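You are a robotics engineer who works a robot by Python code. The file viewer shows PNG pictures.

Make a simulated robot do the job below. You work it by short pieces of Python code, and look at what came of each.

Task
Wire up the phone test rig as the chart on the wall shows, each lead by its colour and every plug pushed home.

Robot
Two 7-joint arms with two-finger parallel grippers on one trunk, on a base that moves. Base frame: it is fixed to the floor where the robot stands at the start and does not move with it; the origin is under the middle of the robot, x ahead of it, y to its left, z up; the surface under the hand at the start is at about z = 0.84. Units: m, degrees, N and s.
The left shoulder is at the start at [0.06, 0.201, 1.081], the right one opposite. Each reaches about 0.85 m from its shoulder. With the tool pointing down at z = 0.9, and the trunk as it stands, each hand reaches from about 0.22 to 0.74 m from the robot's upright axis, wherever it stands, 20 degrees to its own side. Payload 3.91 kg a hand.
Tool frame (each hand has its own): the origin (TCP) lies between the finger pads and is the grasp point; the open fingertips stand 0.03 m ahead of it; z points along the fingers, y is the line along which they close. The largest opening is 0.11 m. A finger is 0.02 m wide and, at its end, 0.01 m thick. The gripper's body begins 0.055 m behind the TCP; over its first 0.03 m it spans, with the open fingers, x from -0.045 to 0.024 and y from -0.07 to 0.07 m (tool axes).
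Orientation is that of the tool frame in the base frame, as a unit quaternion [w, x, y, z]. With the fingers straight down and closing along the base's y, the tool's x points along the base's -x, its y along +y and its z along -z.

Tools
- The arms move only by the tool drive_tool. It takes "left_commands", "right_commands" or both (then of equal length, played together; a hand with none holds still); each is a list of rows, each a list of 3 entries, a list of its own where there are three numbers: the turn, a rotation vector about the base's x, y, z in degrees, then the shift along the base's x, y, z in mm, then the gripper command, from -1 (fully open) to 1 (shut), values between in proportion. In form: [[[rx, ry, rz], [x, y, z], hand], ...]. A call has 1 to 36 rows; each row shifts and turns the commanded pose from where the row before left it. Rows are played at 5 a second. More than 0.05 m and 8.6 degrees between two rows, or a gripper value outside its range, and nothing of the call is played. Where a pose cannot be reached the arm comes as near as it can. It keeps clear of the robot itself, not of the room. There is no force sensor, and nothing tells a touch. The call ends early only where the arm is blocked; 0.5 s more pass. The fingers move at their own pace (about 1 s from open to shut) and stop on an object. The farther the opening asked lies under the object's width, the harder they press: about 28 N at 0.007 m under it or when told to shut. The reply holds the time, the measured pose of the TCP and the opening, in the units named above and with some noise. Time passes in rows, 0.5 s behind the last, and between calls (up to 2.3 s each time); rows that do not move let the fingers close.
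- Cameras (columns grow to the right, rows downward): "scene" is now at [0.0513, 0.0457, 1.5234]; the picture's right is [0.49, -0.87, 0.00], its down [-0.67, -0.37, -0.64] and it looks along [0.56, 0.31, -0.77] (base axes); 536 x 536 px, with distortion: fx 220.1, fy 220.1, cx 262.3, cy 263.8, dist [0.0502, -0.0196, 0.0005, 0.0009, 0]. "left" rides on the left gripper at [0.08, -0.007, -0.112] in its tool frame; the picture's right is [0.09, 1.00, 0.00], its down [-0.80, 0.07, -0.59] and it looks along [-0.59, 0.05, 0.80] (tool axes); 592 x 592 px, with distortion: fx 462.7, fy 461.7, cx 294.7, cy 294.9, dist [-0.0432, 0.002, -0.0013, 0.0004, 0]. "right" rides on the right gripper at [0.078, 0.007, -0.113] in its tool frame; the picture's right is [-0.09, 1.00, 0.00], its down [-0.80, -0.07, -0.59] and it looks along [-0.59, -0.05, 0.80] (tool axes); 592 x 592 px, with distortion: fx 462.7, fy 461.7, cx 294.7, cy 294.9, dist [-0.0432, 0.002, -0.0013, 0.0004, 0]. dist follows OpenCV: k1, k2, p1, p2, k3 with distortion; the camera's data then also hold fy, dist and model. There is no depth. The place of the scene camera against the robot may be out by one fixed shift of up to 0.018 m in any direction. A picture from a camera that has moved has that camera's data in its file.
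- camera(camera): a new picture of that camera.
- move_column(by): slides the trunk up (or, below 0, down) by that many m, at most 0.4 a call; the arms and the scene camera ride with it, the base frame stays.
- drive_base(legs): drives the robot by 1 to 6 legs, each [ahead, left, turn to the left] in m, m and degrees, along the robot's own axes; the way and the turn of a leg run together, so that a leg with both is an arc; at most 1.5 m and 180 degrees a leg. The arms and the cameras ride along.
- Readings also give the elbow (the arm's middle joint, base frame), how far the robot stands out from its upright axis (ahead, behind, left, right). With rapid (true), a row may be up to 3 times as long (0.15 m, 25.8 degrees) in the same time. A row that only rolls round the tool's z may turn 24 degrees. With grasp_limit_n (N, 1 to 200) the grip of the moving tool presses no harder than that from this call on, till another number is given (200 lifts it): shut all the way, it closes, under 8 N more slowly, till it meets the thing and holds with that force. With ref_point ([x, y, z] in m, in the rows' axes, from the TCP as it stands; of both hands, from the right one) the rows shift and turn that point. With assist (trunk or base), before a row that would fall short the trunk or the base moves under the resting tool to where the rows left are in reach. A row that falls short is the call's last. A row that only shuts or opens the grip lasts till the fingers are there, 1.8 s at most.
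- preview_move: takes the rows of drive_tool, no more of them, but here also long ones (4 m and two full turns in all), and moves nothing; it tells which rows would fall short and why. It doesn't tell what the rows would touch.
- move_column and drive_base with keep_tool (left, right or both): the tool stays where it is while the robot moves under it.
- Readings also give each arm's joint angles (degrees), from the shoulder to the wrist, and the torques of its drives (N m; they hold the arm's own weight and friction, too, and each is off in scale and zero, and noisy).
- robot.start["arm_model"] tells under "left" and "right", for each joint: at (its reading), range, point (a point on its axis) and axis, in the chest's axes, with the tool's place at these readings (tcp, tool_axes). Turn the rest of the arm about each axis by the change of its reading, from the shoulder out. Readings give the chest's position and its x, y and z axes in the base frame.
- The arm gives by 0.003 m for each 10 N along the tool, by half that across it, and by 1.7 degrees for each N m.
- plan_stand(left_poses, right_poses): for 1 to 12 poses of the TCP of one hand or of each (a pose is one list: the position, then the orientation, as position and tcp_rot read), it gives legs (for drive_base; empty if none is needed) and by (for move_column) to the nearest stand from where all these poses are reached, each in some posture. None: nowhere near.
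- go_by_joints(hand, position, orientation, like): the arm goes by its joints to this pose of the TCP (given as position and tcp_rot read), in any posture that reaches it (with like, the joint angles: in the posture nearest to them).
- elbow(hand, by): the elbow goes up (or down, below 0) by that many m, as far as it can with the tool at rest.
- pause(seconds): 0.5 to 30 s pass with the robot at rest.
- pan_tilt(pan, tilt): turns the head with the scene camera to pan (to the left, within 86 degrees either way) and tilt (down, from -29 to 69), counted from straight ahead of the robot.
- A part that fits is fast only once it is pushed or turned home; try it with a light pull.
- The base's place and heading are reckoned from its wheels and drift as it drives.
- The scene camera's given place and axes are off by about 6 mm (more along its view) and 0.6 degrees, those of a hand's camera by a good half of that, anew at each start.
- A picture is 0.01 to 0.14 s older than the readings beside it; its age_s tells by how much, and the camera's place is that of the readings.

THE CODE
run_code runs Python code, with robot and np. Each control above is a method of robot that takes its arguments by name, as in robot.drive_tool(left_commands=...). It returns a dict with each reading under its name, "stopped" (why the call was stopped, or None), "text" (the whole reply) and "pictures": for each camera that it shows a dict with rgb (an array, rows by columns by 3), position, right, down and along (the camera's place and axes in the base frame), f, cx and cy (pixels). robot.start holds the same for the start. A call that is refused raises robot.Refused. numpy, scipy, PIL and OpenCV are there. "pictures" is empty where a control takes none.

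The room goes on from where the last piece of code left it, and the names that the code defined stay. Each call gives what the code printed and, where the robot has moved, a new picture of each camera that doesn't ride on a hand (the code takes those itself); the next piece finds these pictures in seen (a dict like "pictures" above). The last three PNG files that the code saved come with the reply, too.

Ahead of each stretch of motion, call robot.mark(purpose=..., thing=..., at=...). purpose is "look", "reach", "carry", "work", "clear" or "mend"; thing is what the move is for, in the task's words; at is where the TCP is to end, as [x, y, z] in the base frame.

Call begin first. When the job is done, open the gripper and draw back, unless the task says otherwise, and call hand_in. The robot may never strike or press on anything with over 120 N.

Request:
begin()

```text
The code runs in /workdir/runs/start0.
t: 0.0
left_position: [0.2886, 0.339, 1.22]
left_tcp_rot: [-0.001, 0.0, 1.0, 0.0]
left_opening: 0.11
left_joint angles: [16.2, -14.1, 9.8, 96.4, -17.6, 94.9, -8.6]
left_joint torques: [-1.14, -4.24, 1.41, -5.74, 0.11, 0.03, 0.15]
left_elbow: [-0.0208, 0.29, 1.3948]
right_position: [0.3748, 0.0386, 1.1552]
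right_tcp_rot: [-0.001, 0.0, 1.0, 0.0]
right_opening: 0.1099
right_joint angles: [-45.0, 28.2, 0.7, 84.2, -14.3, 82.5, 49.4]
right_joint torques: [-4.17, -9.0, 1.78, -7.2, -0.09, 0.24, 0.13]
right_elbow: [0.1731, -0.1961, 1.4016]
trunk travel left (down, up): [-0.525, 0.065]
robot x, y, heading: [-0.0032, 0.003, 0.1]
stands out: [0.427, 0.287, 0.409, 0.299]
chest position: [-0.0004, 0.0007, 1.083]
chest axes: [[1.0, 0.0, -0.0005], [0.0, 1.0, -0.0004], [0.0005, 0.0004, 1.0]]
head pan, tilt: [29.3, 50.0]
at 0 s; pictures: scene
```

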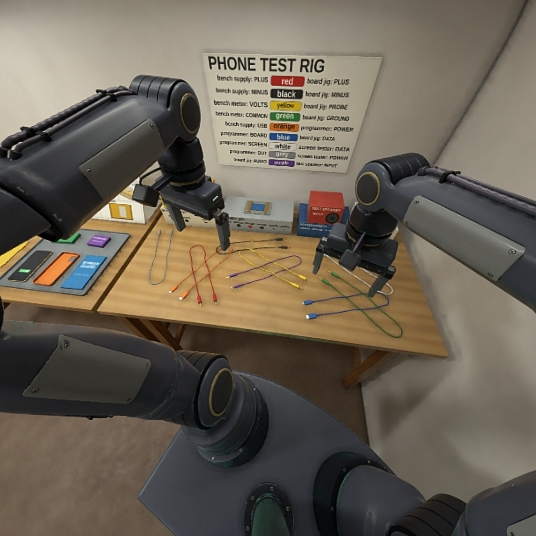

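```python
import numpy as np, cv2, json
from PIL import Image
print(robot.start.keys())
for k,v in robot.start.items():
    if k not in('pictures','text'): print(k, v)
def save(img,name,scale=1,crop=None):
    a=img
    if crop: a=a[crop[1]:crop[3],crop[0]:crop[2]]
    im=Image.fromarray(a)
    if scale!=1: im=im.resize((int(im.width*scale),int(im.height*scale)),Image.LANCZOS)
    im.save(name)
P={}
for c in ['scene','left','right']:
    r=robot.camera(camera=c)
    P[c]=r['pictures'][c]
    print({k:v for k,v in P[c].items() if k!='rgb'})
save(P['scene']['rgb'],'s.png',3,(100,30,480,400))
save(P['left']['rgb'],'l.png',2)
save(P['right']['rgb'],'r.png',2)
```

```text
dict_keys(['stopped', 'text', 't', 'left_position', 'left_tcp_rot', 'left_opening', 'left_joint angles', 'left_joint torques', 'left_elbow', 'right_position', 'right_tcp_rot', 'right_opening', 'right_joint angles', 'right_joint torques', 'right_elbow', 'trunk travel left (down, up)', 'robot x, y, heading', 'stands out', 'chest position', 'chest axes', 'head pan, tilt', 'pictures', 'arm_model'])
stopped None
t 0.0
left_position [0.2886, 0.339, 1.22]
left_tcp_rot [-0.001, 0.0, 1.0, 0.0]
left_opening 0.11
left_joint angles [16.2, -14.1, 9.8, 96.4, -17.6, 94.9, -8.6]
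left_joint torques [-1.14, -4.24, 1.41, -5.74, 0.11, 0.03, 0.15]
left_elbow [-0.0208, 0.29, 1.3948]
right_position [0.3748, 0.0386, 1.1552]
right_tcp_rot [-0.001, 0.0, 1.0, 0.0]
right_opening 0.1099
right_joint angles [-45.0, 28.2, 0.7, 84.2, -14.3, 82.5, 49.4]
right_joint torques [-4.17, -9.0, 1.78, -7.2, -0.09, 0.24, 0.13]
right_elbow [0.1731, -0.1961, 1.4016]
trunk travel left (down, up) [-0.525, 0.065]
robot x, y, heading [-0.0032, 0.003, 0.1]
stands out [0.427, 0.287, 0.409, 0.299]
chest position [-0.0004, 0.0007, 1.083]
chest axes [[1.0, 0.0, -0.0005], [0.0, 1.0, -0.0004], [0.0005, 0.0004, 1.0]]
head pan, tilt [29.3, 50.0]
arm_model {'left': {'at': [16.17, -14.12, 9.76, 96.38, -17.61, 94.9, -8.57], 'range': [[-129.0, 129.0], [-84.0, 118.0], [-147.0, 147.0], [2.0, 152.0], [-164.0, 164.0], [-115.0, 115.0], [-172.0, 172.0]], 'point': [[0.0595, 0.1459, -0.1531], [0.0595, 0.201, -0.0019], [0.0356, 0.2282, 0.0929], [-0.0199, 0.2917, 0.3139], [0.0785, 0.3065, 0.3225], [0.2875, 0.338, 0.3407], [0.2875, 0.3381, 0.2707]], 'axis': [[-0.0005, 0.3425, 0.9395], [-0.2783, 0.9023, -0.3291], [0.2348, -0.2684, -0.9343], [-0.1164, 0.9465, -0.3011], [-0.9852, -0.1485, -0.0859], [-0.1491, 0.9888, 0.0004], [-0.0004, -0.0004, 1.0]], 'slides': [False, False, False, False, False, False, False], 'tcp': [0.2876, 0.3381, 0.1357], 'tool_axes': [[-1.0, 0.0, -0.0004], [0.0, 1.0, 0.0004], [0.0004, 0.0004, -1.0]]}, 'right': {'at': [-45.02, 28.2, 0.69, 84.16, -14.31, 82.53, 49.41], 'range': [[-129.0, 129.0], [-84.0, 118.0], [-147.0, 147.0], [2.0, 152.0], [-164.0, 164.0], [-115.0, 115.0], [-172.0, 172.0]], 'point': [[0.0595, -0.1466, -0.1532], [0.0595, -0.2018, -0.002], [0.0933, -0.2007, 0.0936], [0.1722, -0.1979, 0.3166], [0.2366, -0.1228, 0.3037], [0.3735, 0.037, 0.2762], [0.3735, 0.037, 0.2062]],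 'axis': [[0.0005, 0.3433, -0.9393], [-0.7075, 0.6639, 0.2423], [0.3336, 0.0115, 0.9427], [-0.715, 0.6548, 0.245], [0.6452, 0.753, -0.1295], [-0.7594, 0.6507, 0.0], [0.0004, 0.0005, -1.0]], 'slides': [False, False, False, False, False, False, False], 'tcp': [0.3736, 0.0371, 0.0712], 'tool_axes': [[-1.0, 0.0001, -0.0004], [0.0001, 1.0, 0.0005], [0.0004, 0.0005, -1.0]]}}
{'position': array([0.0513, 0.0457, 1.5234]), 'right': array([ 4.889e-01, -8.723e-01,  1.000e-04]), 'down': array([-0.6685, -0.3748, -0.6423]), 'along': array([ 0.5604,  0.314 , -0.7664]), 'f': 220.1, 'cx': 262.3, 'cy': 263.8, 'fy': 220.1, 'dist': array([ 0.0502, -0.0196,  0.0005,  0.0009,  0.    ]), 'model': 'radial', 'age_s': 0.042}
{'position': array([0.2063, 0.333 , 1.3321]), 'right': array([-0.0897,  0.996 ,  0.001 ]), 'down': array([0.8006, 0.0715, 0.5949]), 'along': array([ 0.5925,  0.0542, -0.8038]), 'f': 462.7, 'cx': 294.7, 'cy': 294.9, 'fy': 461.7, 'dist': array([-0.0432,  0.002 , -0.0013,  0.0004,  0.    ]), 'model': 'radial', 'age_s': 0.045}
{'position': array([0.2981, 0.0464, 1.2684]), 'right': array([8.690e-02, 9.962e-01, 8.000e-04]), 'down': array([ 0.8011, -0.0703,  0.5943]), 'along': array([ 0.5922, -0.0509, -0.8042]), 'f': 462.7, 'cx': 294.7, 'cy': 294.9, 'fy': 461.7, 'dist': array([-0.0432,  0.002 , -0.0013,  0.0004,  0.    ]), 'model': 'radial', 'age_s': 0.022}
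at 0 s; pictures: s.png, l.png, r.png
```

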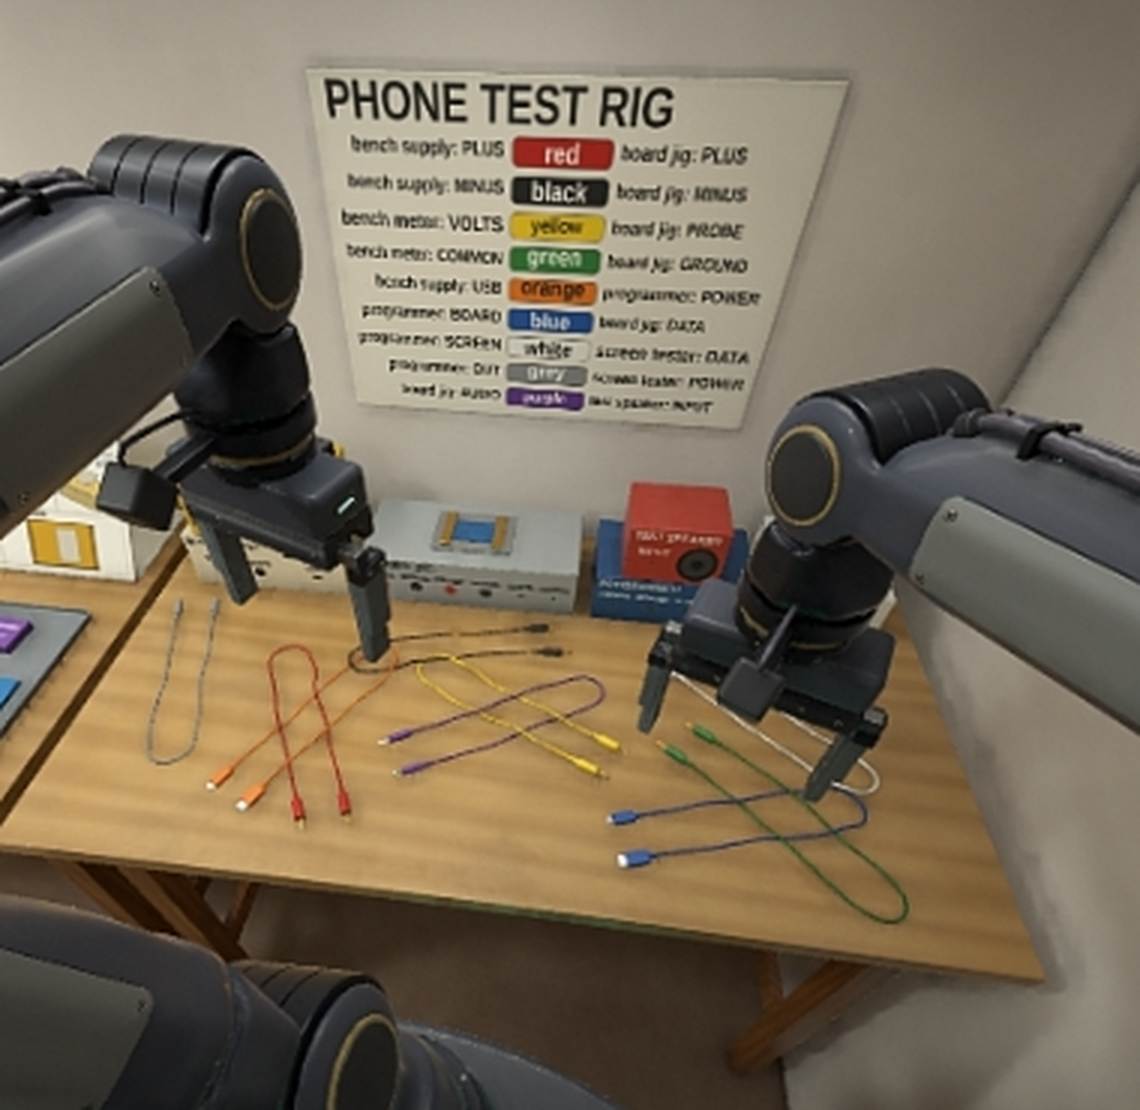

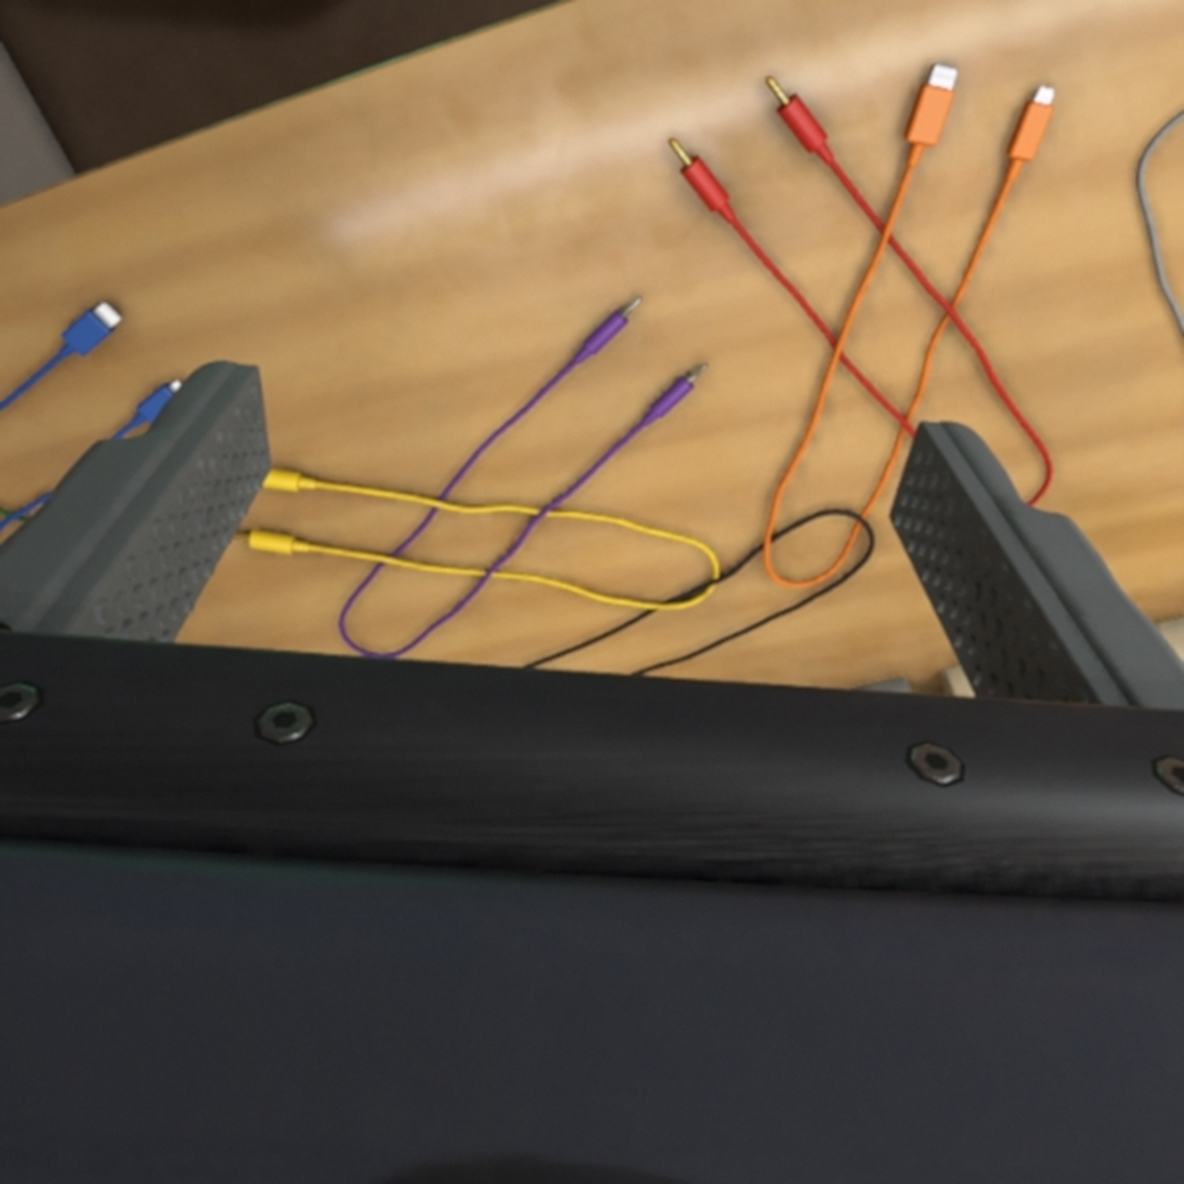

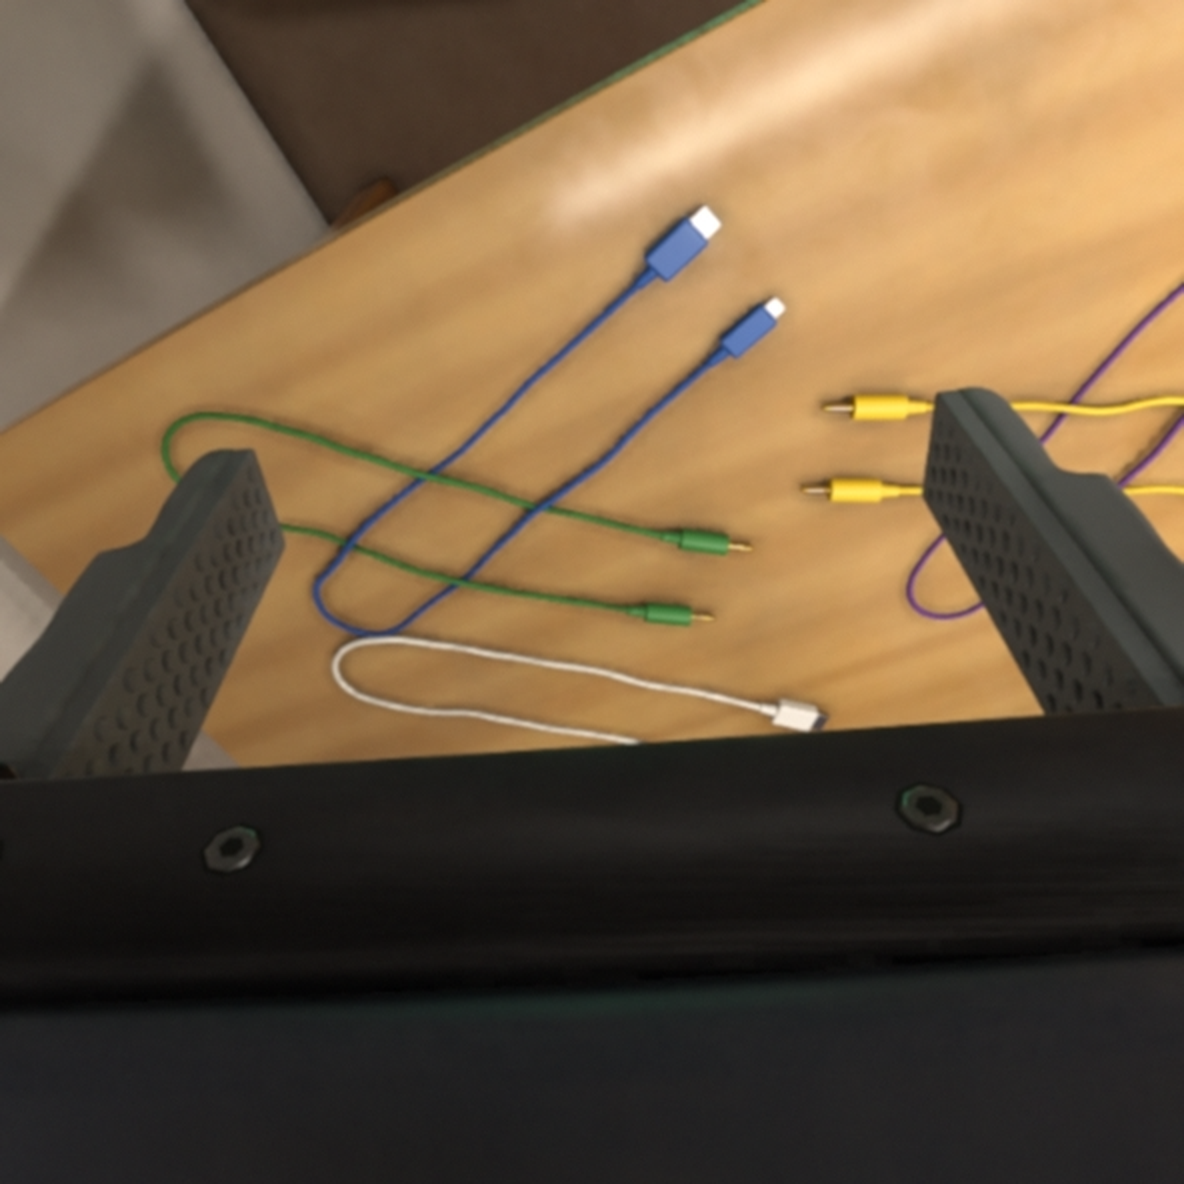

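```python
import numpy as np, cv2
from scipy.spatial.transform import Rotation as Rot
np.set_printoptions(precision=4,suppress=True,linewidth=150)
def Kof(p): return np.array([[p['f'],0,p['cx']],[0,p.get('fy',p['f']),p['cy']],[0,0,1.]])
def Rof(p):
    M=np.array([p['right'],p['down'],p['along']],float)
    U,S,Vt=np.linalg.svd(M); return U@Vt
def ray(p,u,v):
    x=cv2.undistortPoints(np.array([[[u,v]]],float),Kof(p),np.array(p['dist'],float))[0,0]
    d=Rof(p).T@np.array([x[0],x[1],1.]); return d/np.linalg.norm(d)
def onz(p,u,v,z):
    d=ray(p,u,v); o=np.array(p['position']); return o+d*(z-o[2])/d[2]
def onplane(p,u,v,p0,n):
    d=ray(p,u,v); o=np.array(p['position']); return o+d*((np.array(p0)-o)@n)/(d@n)
def proj(p,X):
    X=np.atleast_2d(np.array(X,float)); Xc=(X-np.array(p['position']))@Rof(p).T
    x=Xc[:,0]/Xc[:,2]; y=Xc[:,1]/Xc[:,2]; k1,k2,p1,p2,k3=p['dist']
    r2=x*x+y*y; rad=1+k1*r2+k2*r2*r2+k3*r2**3
    xd=x*rad+2*p1*x*y+p2*(r2+2*x*x); yd=y*rad+p1*(r2+2*y*y)+2*p2*x*y
    uv=np.c_[p['f']*xd+p['cx'],p.get('fy',p['f'])*yd+p['cy']]
    uv[(Xc[:,2]<=0.005)|(r2>3.2)]=-1e4
    return uv
def tri(obs):
    A=np.zeros((3,3));b=np.zeros(3)
    for p,u,v in obs:
        d=ray(p,u,v);M=np.eye(3)-np.outer(d,d);A+=M;b+=M@np.array(p['position'])
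    X=np.linalg.solve(A,b)
    return X,[np.round(proj(p,X)[0]-[u,v],1) for p,u,v in obs]
def rect(p,o,eu,ev,w,h,res):
    # o: top-left corner; eu, ev unit vectors; w,h metres
    W=int(w/res);H=int(h/res)
    uu,vv=np.meshgrid(np.arange(W),np.arange(H))
    X=np.array(o)+uu.reshape(-1,1)*res*np.array(eu)+vv.reshape(-1,1)*res*np.array(ev)
    uv=proj(p,X).astype(np.float32)
    return cv2.remap(p['rgb'],uv[:,0].reshape(H,W),uv[:,1].reshape(H,W),cv2.INTER_CUBIC)
P0=dict(P)
s=P0['scene']
def sc(x,y): return (100+(x+0.5)/3-0.5,30+(y+0.5)/3-0.5)
def hc(x,y): return ((x+0.5)/2-0.5,(y+0.5)/2-0.5)
print('blueA',tri([(P0['left'],*hc(108,315)),(P0['right'],*hc(705,221)),(s,*sc(621,860))]))
print('blueA',tri([(P0['left'],*hc(108,315)),(P0['right'],*hc(705,221))]))
print('yel',tri([(P0['left'],*hc(272,542)),(P0['right'],*hc(857,490))]))
for n,q in dict(fr=(1043,978),fl=(0,850),fm=(500,905),br=(905,600),bl=(185,540),jigL=(385,600),jigR=(575,610),prL=(590,615),supL=(200,582)).items():
    print(n,onz(s,*sc(*q),0.84))
im=rect(s,[1.1,1.1,0.84],[0,-1,0],[-1,0,0],1.6,1.1,0.0015)
Image.fromarray(im).save('top.png')
save(s['rgb'],'chart.png',6,(195,45,390,180))
```

```text
blueA (array([0.4109, 0.0858, 0.8469]), [array([-1.6,  7.3]), array([-2. , -0.5]), array([-1.8,  1.6])])
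blueA (array([0.4087, 0.0871, 0.842 ]), [array([1.1, 3.8]), array([-1.2, -4.7])])
yel (array([0.5477, 0.1632, 0.8501]), [array([0.2, 3.8]), array([-0.8, -4.6])])
fr [ 0.5097 -0.3199  0.84  ]
fl [0.0967 0.6965 0.84  ]
fm [0.3106 0.1762 0.84  ]
br [ 1.0385 -0.1278  0.84  ]
bl [0.6126 0.9433 0.84  ]
jigL [0.6536 0.5659 0.84  ]
jigR [0.7766 0.2997 0.84  ]
prL [0.7774 0.2753 0.84  ]
supL [0.5451 0.8431 0.84  ]
at 0 s; pictures: top.png, chart.png
```

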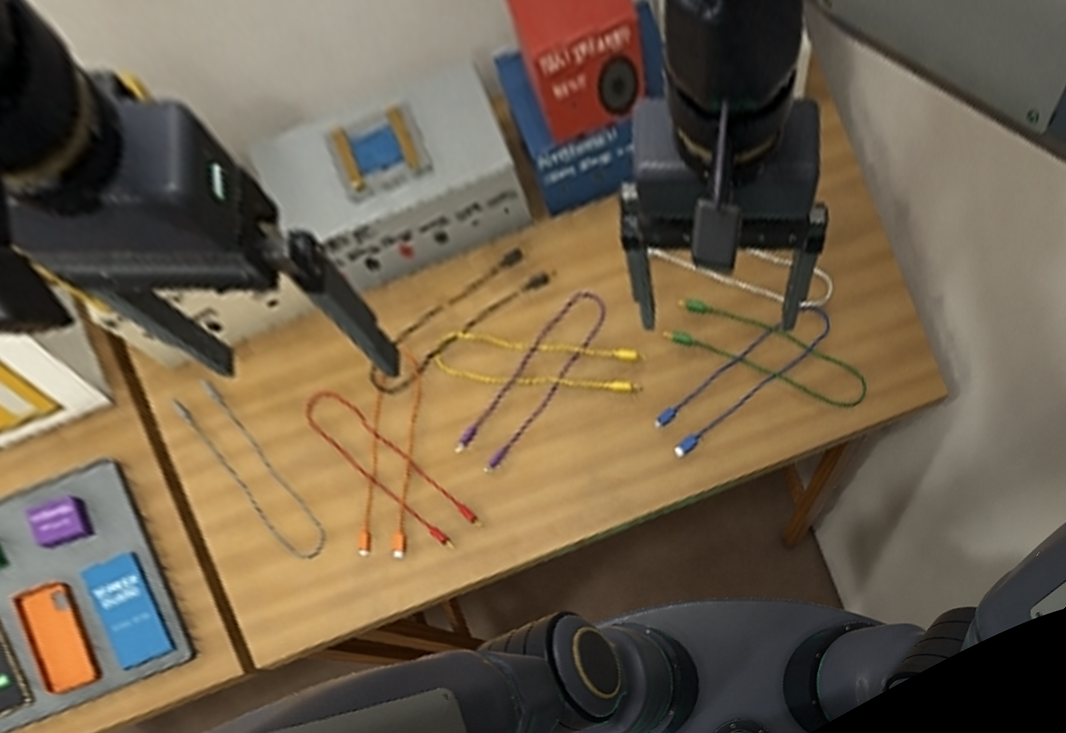

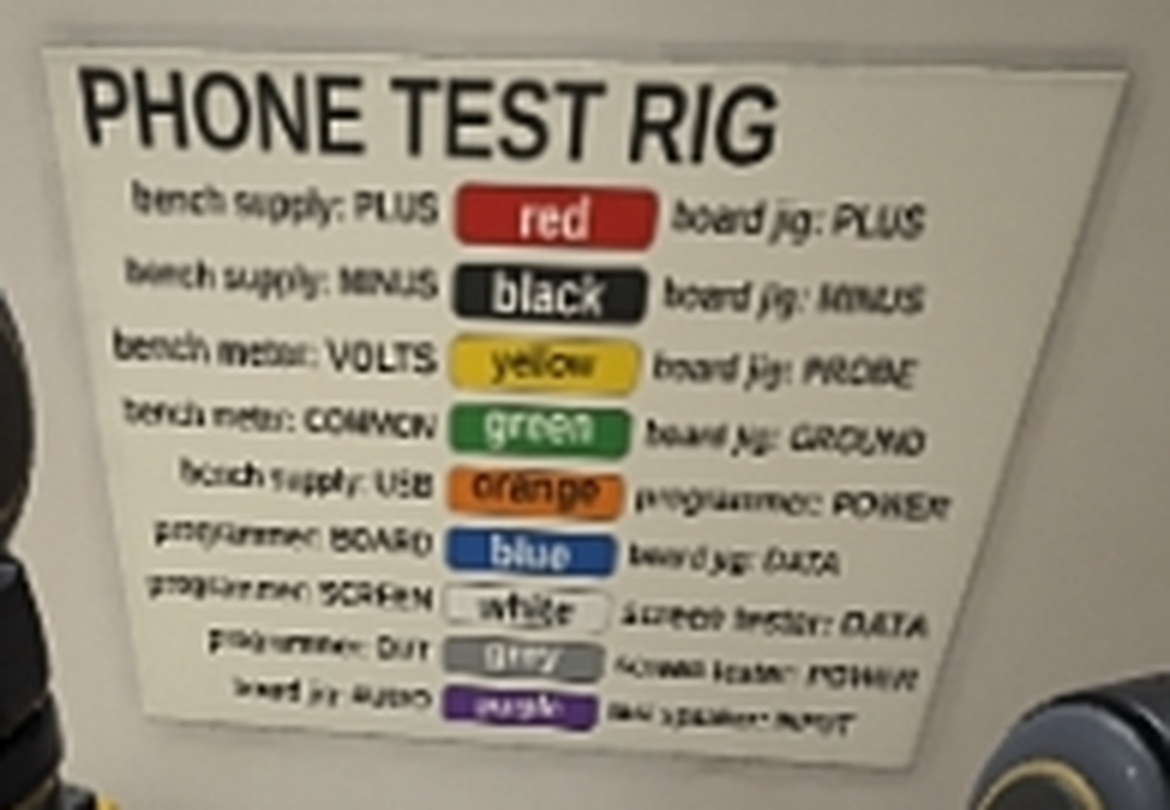

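```python
import time
t0=time.time()
for i in range(6):
    r=robot.camera(camera='left')
    p=r['pictures']['left']
    print(r.get('t'),r.get('left_position'),r.get('left_tcp_rot'),r.get('robot x, y, heading'),p['position'],p['along'],p['right'])
print(time.time()-t0)
print(r['text'])
print([m for m in dir(robot) if not m.startswith('_')])
import os;print(os.cpu_count())
save(s['rgb'],'base.png',3,(100,280,480,536))
```

```text
None None None None [0.2063 0.333  1.3321] [ 0.5925  0.0542 -0.8038] [-0.0897  0.996   0.001 ]
None None None None [0.2063 0.333  1.3321] [ 0.5925  0.0542 -0.8038] [-0.0897  0.996   0.001 ]
None None None None [0.2063 0.333  1.3321] [ 0.5925  0.0542 -0.8038] [-0.0897  0.996   0.001 ]
None None None None [0.2063 0.333  1.3321] [ 0.5925  0.0542 -0.8038] [-0.0897  0.996   0.001 ]
None None None None [0.2063 0.333  1.3321] [ 0.5925  0.0542 -0.8038] [-0.0897  0.996   0.001 ]
None None None None [0.2063 0.333  1.3321] [ 0.5925  0.0542 -0.8038] [-0.0897  0.996   0.001 ]
4.6848578453063965
taken
['Refused', 'start']
2
at 0 s; pictures: base.png
```

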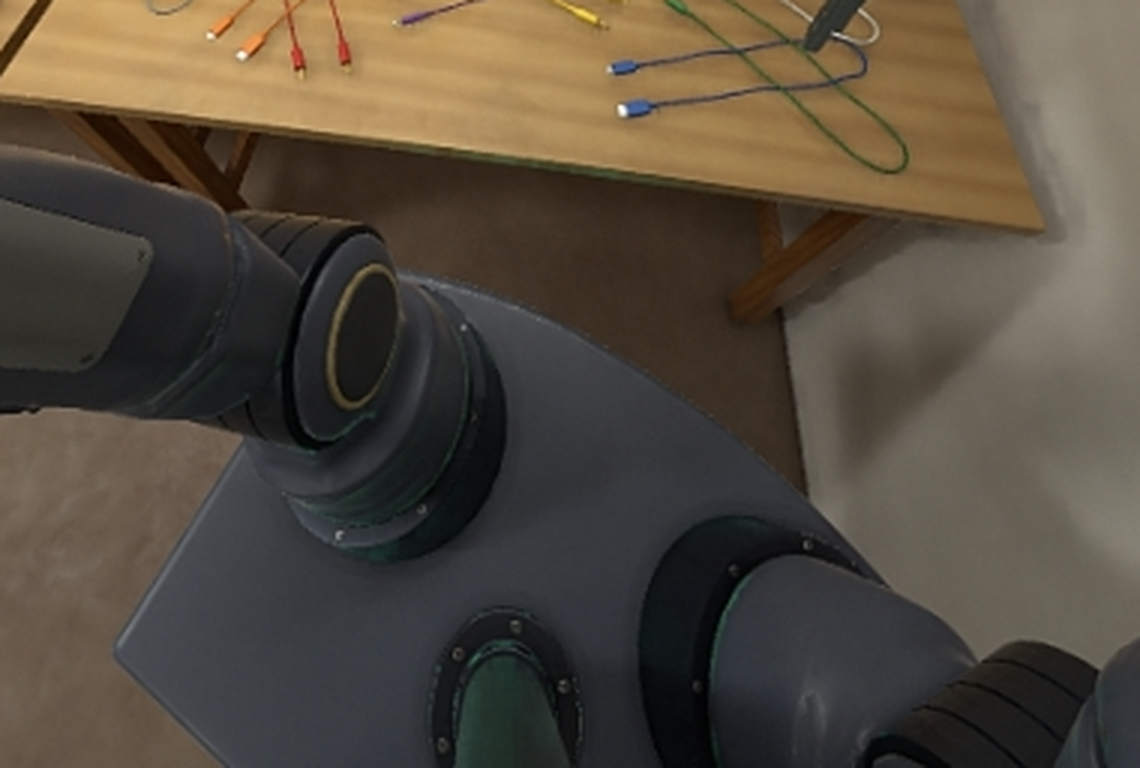

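```python
def bc(x,y): return (100+(x+0.5)/3-0.5,280+(y+0.5)/3-0.5)
n0=np.array([0.926,0.376,0]);t0v=np.array([-0.376,0.926,0])
for z in (0.88,0.92):
    print(z,[np.round(onz(s,*bc(*q),z)[:2],3) for q in [(400,270),(520,305),(620,355),(720,425),(810,500),(890,585),(115,655),(245,445)]])
for nme,q in dict(wall1=(780,310),wall2=(805,490),leg=(735,315),legl=(235,205)).items():
    X=onz(s,*bc(*q),0.0);print(nme,X,X@n0,X@t0v)
print(robot.start['text'])
AM=robot.start['arm_model']
def fk(hand,q,full=False):
    m=AM[hand];T=np.eye(4);pts=[];axs=[]
    for i in range(7):
        a=np.array(m['axis'][i]);a=a/np.linalg.norm(a);p=np.array(m['point'][i])
        pts.append(T[:3,:3]@p+T[:3,3]);axs.append(T[:3,:3]@a)
        R=Rot.from_rotvec(a*np.radians(q[i]-m['at'][i])).as_matrix()
        A=np.eye(4);A[:3,:3]=R;A[:3,3]=p-R@p;T=T@A
    pos=T[:3,:3]@np.array(m['tcp'])+T[:3,3];R=T[:3,:3]@np.array(m['tool_axes']).T
    if full: return pos,R,np.array(pts),np.array(axs)
    return pos,R
for h in('left','right'):
    pos,R,pts,axs=fk(h,robot.start[h+'_joint angles'],True)
    print(pos,pts,np.linalg.norm(pts[3]-pts[1]),np.linalg.norm(pts[5]-pts[3]))
    print(fk(h,[0]*7,True))
```

```text
0.88 [array([0.158, 0.196]), array([0.186, 0.089]), array([0.194, 0.   ]), array([ 0.19 , -0.085]), array([ 0.179, -0.155]), array([ 0.159, -0.212]), array([-0.127,  0.229]), array([-0.002,  0.231])]
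0.92 [array([0.152, 0.187]), array([0.178, 0.087]), array([0.185, 0.003]), array([ 0.181, -0.077]), array([ 0.171, -0.142]), array([ 0.153, -0.196]), array([-0.116,  0.217]), array([0.001, 0.219])]
wall1 [ 0.6258 -0.3156  0.    ] 0.46081299115656826 -0.5275649661386914
wall2 [ 0.362  -0.4186  0.    ] 0.17783910022669652 -0.5236923755185506
leg [ 0.5712 -0.2391  0.    ] 0.43901567896938354 -0.43614369084981425
legl [ 0.2367  0.8045 -0.    ] 0.5216629281596572 0.6560216819119753
t: 0.0
left_position: [0.2886, 0.339, 1.22]
left_tcp_rot: [-0.001, 0.0, 1.0, 0.0]
left_opening: 0.11
left_joint angles: [16.2, -14.1, 9.8, 96.4, -17.6, 94.9, -8.6]
left_joint torques: [-1.14, -4.24, 1.41, -5.74, 0.11, 0.03, 0.15]
left_elbow: [-0.0208, 0.29, 1.3948]
right_position: [0.3748, 0.0386, 1.1552]
right_tcp_rot: [-0.001, 0.0, 1.0, 0.0]
right_opening: 0.1099
right_joint angles: [-45.0, 28.2, 0.7, 84.2, -14.3, 82.5, 49.4]
right_joint torques: [-4.17, -9.0, 1.78, -7.2, -0.09, 0.24, 0.13]
right_elbow: [0.1731, -0.1961, 1.4016]
trunk travel left (down, up): [-0.525, 0.065]
robot x, y, heading: [-0.0032, 0.003, 0.1]
stands out: [0.427, 0.287, 0.409, 0.299]
chest position: [-0.0004, 0.0007, 1.083]
chest axes: [[1.0, 0.0, -0.0005], [0.0, 1.0, -0.0004], [0.0005, 0.0004, 1.0]]
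head pan, tilt: [29.3, 50.0]
[0.2876 0.338  0.1355] [[ 0.0595  0.1459 -0.1531]
 [ 0.0595  0.201  -0.0019]
 [ 0.0356  0.2282  0.0929]
 [-0.0198  0.2917  0.3139]
 [ 0.0786  0.3065  0.3225]
 [ 0.2877  0.3379  0.3405]
 [ 0.2876  0.338   0.2705]] 0.3380243926117038 0.31202033587615663
(array([0.0591, 0.4938, 0.8014]), array([[ 1.    ,  0.    , -0.0004],
       [ 0.0001,  0.9395,  0.3425],
       [ 0.0004, -0.3425,  0.9395]]), array([[ 0.0595,  0.1459, -0.1531],
       [ 0.0595,  0.201 , -0.0019],
       [ 0.0594,  0.2357,  0.0935],
       [ 0.0593,  0.3168,  0.3157],
       [ 0.0592,  0.3509,  0.4095],
       [ 0.0592,  0.4236,  0.6088],
       [ 0.0592,  0.4477,  0.6746]]), array([[-0.0005,  0.3425,  0.9395],
       [ 0.0002,  0.9395, -0.3425],
       [ 0.0005, -0.3426, -0.9395],
       [ 0.0002,  0.9395, -0.3425],
       [ 0.0004, -0.3425, -0.9395],
       [ 0.0001,  0.9395, -0.3425],
       [ 0.0004, -0.3425, -0.9395]]))
[0.3735 0.0371 0.071 ] [[ 0.0595 -0.1466 -0.1532]
 [ 0.0595 -0.2018 -0.002 ]
 [ 0.0933 -0.2007  0.0936]
 [ 0.1722 -0.1979  0.3166]
 [ 0.2366 -0.1228  0.3036]
 [ 0.3735  0.0369  0.276 ]
 [ 0.3735  0.037   0.206 ]] 0.3379681345942568 0.311980544264949
(array([ 0.0591, -0.4953,  0.801 ]), array([[ 1.    , -0.0004, -0.0006],
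       [ 0.0002,  0.9393, -0.3432],
       [ 0.0007,  0.3432,  0.9393]]), array([[ 0.0595, -0.1466, -0.1532],
       [ 0.0595, -0.2019, -0.002 ],
       [ 0.0594, -0.2367,  0.0932],
       [ 0.0594, -0.3178,  0.3154],
       [ 0.0593, -0.3521,  0.4091],
       [ 0.0592, -0.4249,  0.6084],
       [ 0.0592, -0.449 ,  0.6742]]), array([[ 0.0005,  0.3433, -0.9392],
       [-0.0002,  0.9392,  0.3433],
       [-0.0004, -0.3433,  0.9392],
       [-0.0002,  0.9392,  0.3432],
       [-0.0005, -0.3432,  0.9393],
       [-0.0003,  0.9392,  0.3432],
       [-0.0006, -0.3432,  0.9393]]))
at 0 s; pictures: none, as the robot has not moved
```

```python
E=[onz(P0['left'],*hc(*q),0.84) for q in [(0,207),(280,98),(575,0)]]+[onz(P0['right'],*hc(*q),0.84) for q in [(0,435),(400,203),(768,0)]]
E=np.array(E);print(E,E@n0,E@t0v)
c=np.polyfit(E[:,1],E[:,0],1);print(np.degrees(np.arctan(-c[0])))
l=P0['left'];r_=P0['right']
iml=rect(l,np.array([0,0,0.843])+0.80*n0+0.56*t0v,-t0v,-n0,0.62,0.47,0.0005)
imr=rect(r_,np.array([0,0,0.843])+0.80*n0+0.16*t0v,-t0v,-n0,0.62,0.47,0.0005)
Image.fromarray(iml).save('tl.png');Image.fromarray(imr).save('tr.png')
```

```text
[[ 0.351   0.0409  0.84  ]
 [ 0.2891  0.1915  0.84  ]
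 [ 0.237   0.3294  0.84  ]
 [ 0.4866 -0.2781  0.84  ]
 [ 0.3937 -0.0459  0.84  ]
 [ 0.3299  0.1147  0.84  ]] [0.3404 0.3398 0.3433 0.346  0.3473 0.3486] [-0.0941  0.0687  0.2159 -0.4405 -0.1905 -0.0178]
22.452858111829258
at 0 s; pictures: tl.png, tr.png
```

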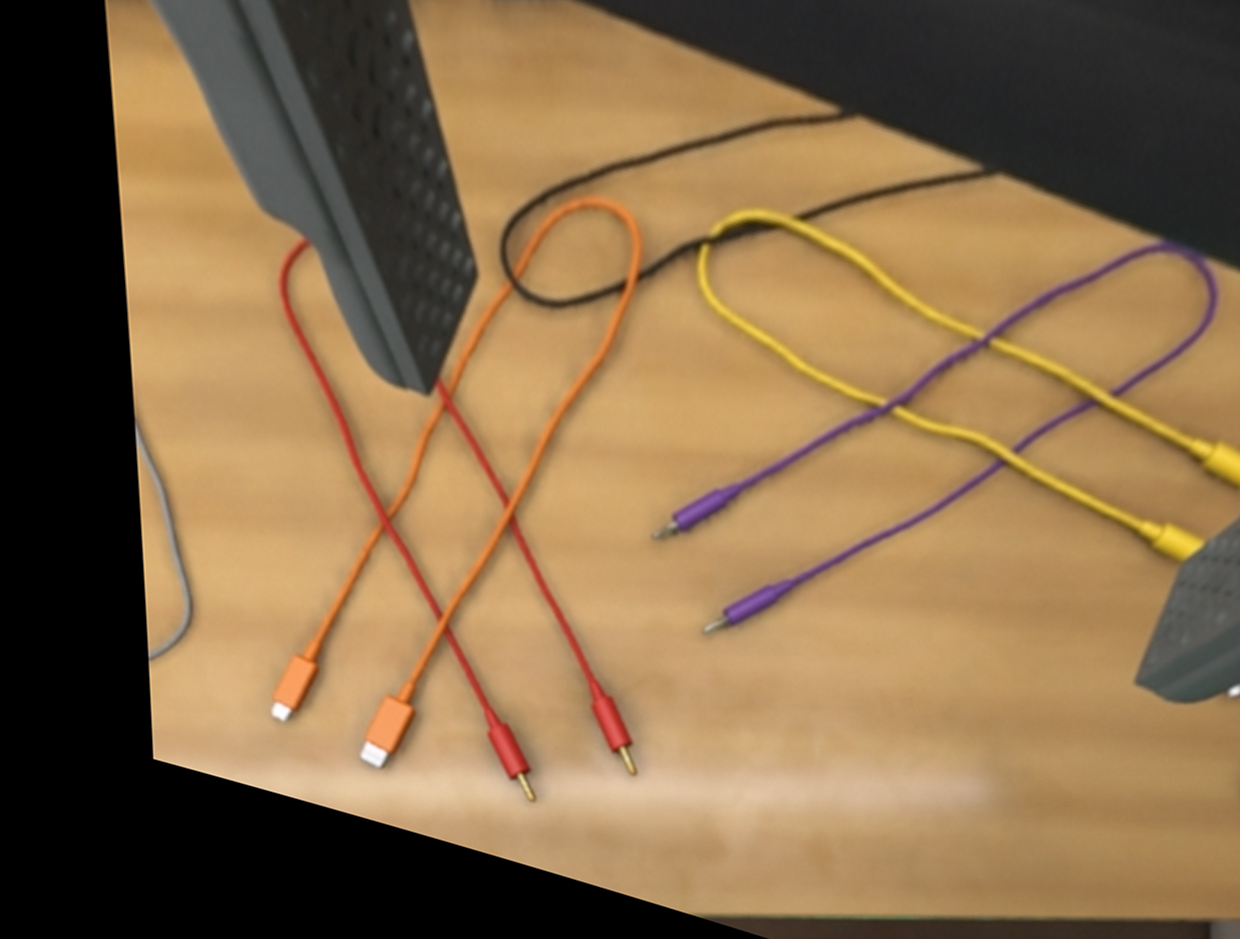

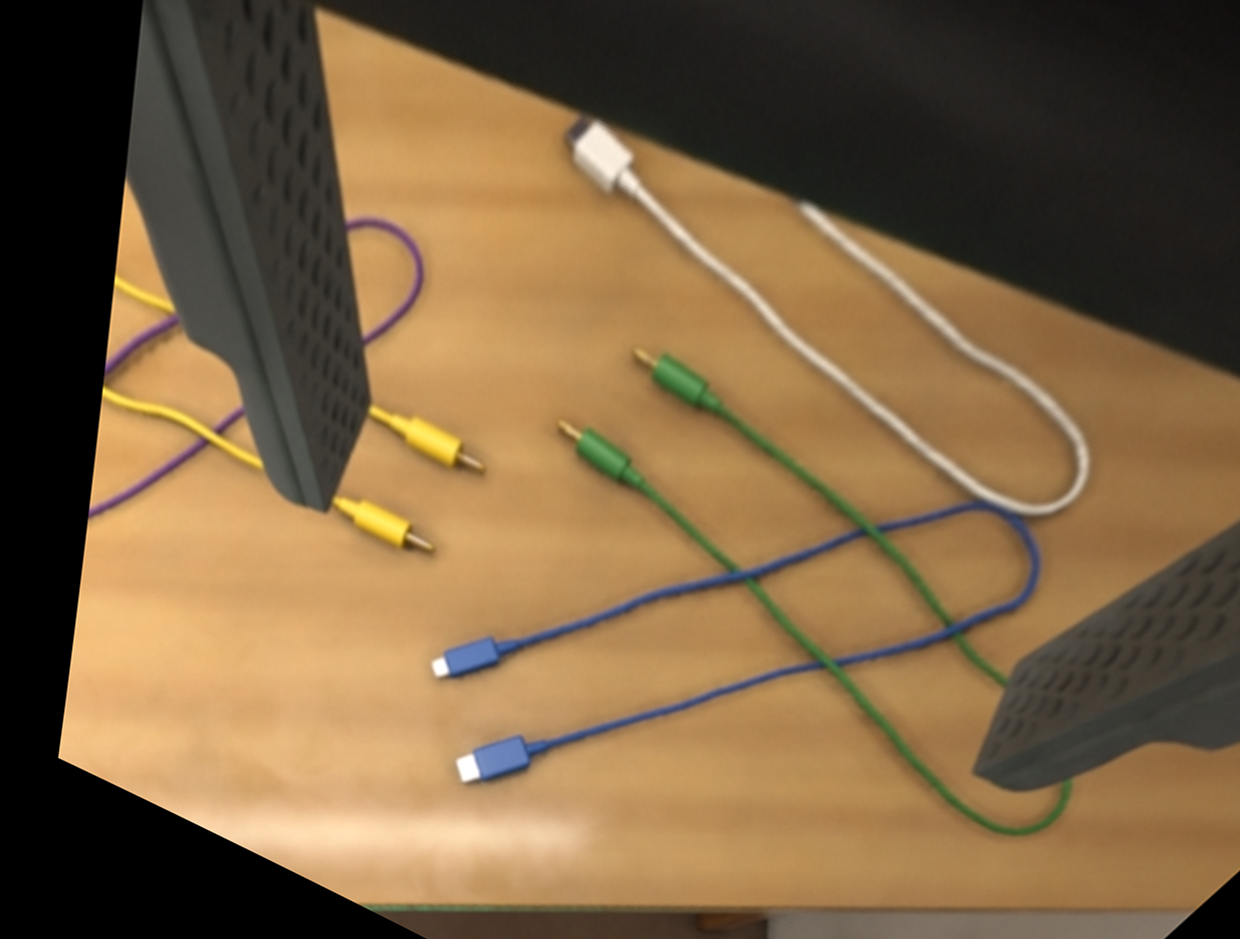

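```python
ANG=np.radians(22.4)
U=np.array([np.cos(ANG),np.sin(ANG),0]);V=np.array([-np.sin(ANG),np.cos(ANG),0]);Z=np.array([0,0,1.])
RB=np.c_[U,V,Z]
def W(u,v,z): return u*U+v*V+z*Z
def B(X): return np.array(X)@RB
LOG=[]
def q2R(q): return Rot.from_quat([q[1],q[2],q[3],q[0]]).as_matrix()
def R2q(R):
    q=Rot.from_matrix(R).as_quat();return [q[3],q[0],q[1],q[2]]
def brief(r):
    LOG.append({k:v for k,v in r.items() if k!='pictures'})
    print('t',r.get('t'),'stopped',r.get('stopped'))
    for h in('left','right'):
        print(h,B(r[h+'_position']),'open',r[h+'_opening'],'q',r[h+'_joint angles'])
    print('base',r.get('robot x, y, heading'),'chest',r.get('chest position'))
tgt=W(0.104,0.06,0)
# one arc: the way is given along the robot's own axes while it turns
a=ANG;M=np.array([[np.sin(a),-(1-np.cos(a))],[1-np.cos(a),np.sin(a)]])/a
leg=np.linalg.solve(M,tgt[:2]);print(tgt,leg)
robot.mark(purpose='reach',thing='stand in front of the phone test rig',at=[float(x) for x in W(0.104+0.289,0.06+0.339,1.22)])
r=robot.drive_base(legs=[[float(leg[0]),float(leg[1]),22.4]])
print(r['text']);brief(r)
```

```text
[0.0733 0.0951 0.    ] [0.0909 0.0796]
t: 1.8
left_position: [0.2035, 0.5203, 1.2215]
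left_tcp_rot: [-0.001, -0.2, 0.98, 0.0]
left_opening: 0.11
left_joint angles: [16.2, -14.1, 9.8, 96.2, -17.6, 95.1, -8.6]
left_joint torques: [-1.06, -4.08, 1.8, -5.76, 0.03, 0.06, 0.17]
left_elbow: [-0.0612, 0.3589, 1.3958]
right_position: [0.4023, 0.2757, 1.1562]
right_tcp_rot: [-0.001, -0.201, 0.98, -0.002]
right_opening: 0.1099
right_joint angles: [-45.1, 28.2, 0.7, 84.1, -14.3, 82.7, 49.4]
right_joint torques: [-4.05, -9.32, 1.85, -7.14, -0.05, 0.22, 0.12]
right_elbow: [0.3071, -0.0202, 1.4004]
trunk travel left (down, up): [-0.525, 0.065]
robot x, y, heading: [0.0745, 0.0965, 23.3]
stands out: [0.427, 0.287, 0.409, 0.299]
chest position: [0.0715, 0.0947, 1.0822]
chest axes: [[0.9196, 0.3928, -0.0006], [-0.3928, 0.9196, -0.0004], [0.0003, 0.0006, 1.0]]
head pan, tilt: [29.3, 50.0]
t 1.8 stopped None
left [0.3864 0.4035 1.2215] open 0.11 q [16.2, -14.1, 9.8, 96.2, -17.6, 95.1, -8.6]
right [0.477  0.1016 1.1562] open 0.1099 q [-45.1, 28.2, 0.7, 84.1, -14.3, 82.7, 49.4]
base [0.0745, 0.0965, 23.3] chest [0.0715, 0.0947, 1.0822]
at 2 s; pictures: scene
```

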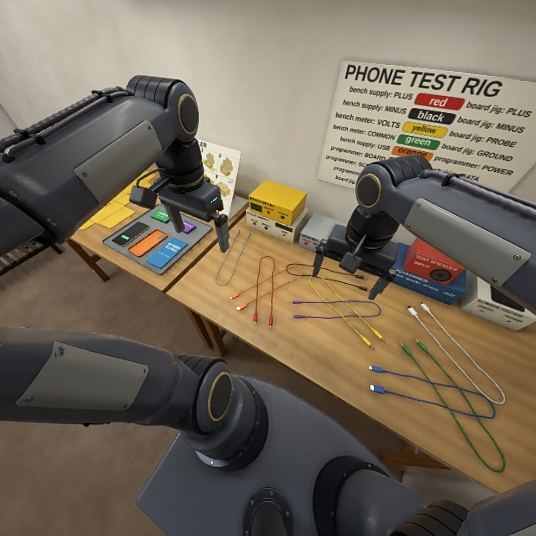

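```python
PICS=[]   # all hand pictures, with the readings that stood beside them
LAST={'r':r}
def snap(c,tag='',n=1):
    ims=[]
    for i in range(n):
        p=robot.camera(camera=c)['pictures'][c];ims.append(p['rgb'].astype(np.float32))
    p=dict(p);p['rgb']=np.clip(np.mean(ims,0)+0.5,0,255).astype(np.uint8)
    p['cam']=c;p['tag']=tag;p['rd']={k:v for k,v in LAST['r'].items() if k not in('pictures','text')}
    PICS.append(p);p['id']=len(PICS)-1
    return p
for c in('left','right'):
    p=dict(P0[c]);p['cam']=c;p['tag']='start';p['rd']={k:v for k,v in robot.start.items() if k not in('pictures','text')};p['id']=len(PICS);PICS.append(p)
robot.mark(purpose='look',thing='phone test rig',at=[0.4023,0.2757,1.1562])
r=robot.pan_tilt(pan=0,tilt=48);LAST['r']=r;brief(r)
print(r['left_position'],r['left_tcp_rot'],r['right_position'],r['right_tcp_rot'])
pl=snap('left','down2');pr=snap('right','down2')
def mount(p):
    h=p['cam'];R=q2R(p['rd'][h+'_tcp_rot']);t=np.array(p['rd'][h+'_position'])
    return R.T@(np.array(p['position'])-t), Rot.from_matrix(R.T@Rof(p).T).as_rotvec()*57.2958
for p in PICS: print(p['cam'],mount(p))
def show(p,name,scale=2,crop=None):
    a=p['rgb']
    if crop: a=a[crop[1]:crop[3],crop[0]:crop[2]]
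    if p.get('cam') in('left','right'): a=a[::-1,::-1]
    im=Image.fromarray(np.ascontiguousarray(a));im.resize((int(im.width*scale),int(im.height*scale)),Image.LANCZOS).save(name)
show(pl,'l.png',1.5);show(pr,'r.png',1.5)
```

```text
t 3.1 stopped None
left [0.3863 0.403  1.2219] open 0.11 q [16.1, -14.1, 9.8, 96.1, -17.6, 95.2, -8.6]
right [0.4762 0.103  1.1578] open 0.1099 q [-45.1, 28.1, 0.7, 84.0, -14.3, 82.8, 49.4]
base [0.0745, 0.0963, 23.3] chest [0.0715, 0.0945, 1.0822]
[0.2036, 0.5198, 1.2219] [-0.001, -0.2, 0.98, 0.001] [0.401, 0.2767, 1.1578] [-0.001, -0.201, 0.98, -0.001]
left (array([ 0.0825, -0.006 , -0.1119]), array([-29.6241, -27.0072,  81.736 ]))
right (array([ 0.0769,  0.0078, -0.113 ]), array([-27.7428, -30.1746,  91.4319]))
left (array([ 0.0825, -0.0069, -0.1141]), array([-29.31  , -27.03  ,  81.7622]))
right (array([ 0.079 ,  0.0067, -0.1131]), array([-27.6354, -30.234 ,  91.6199]))
at 3 s; pictures: scene, l.png, r.png
```

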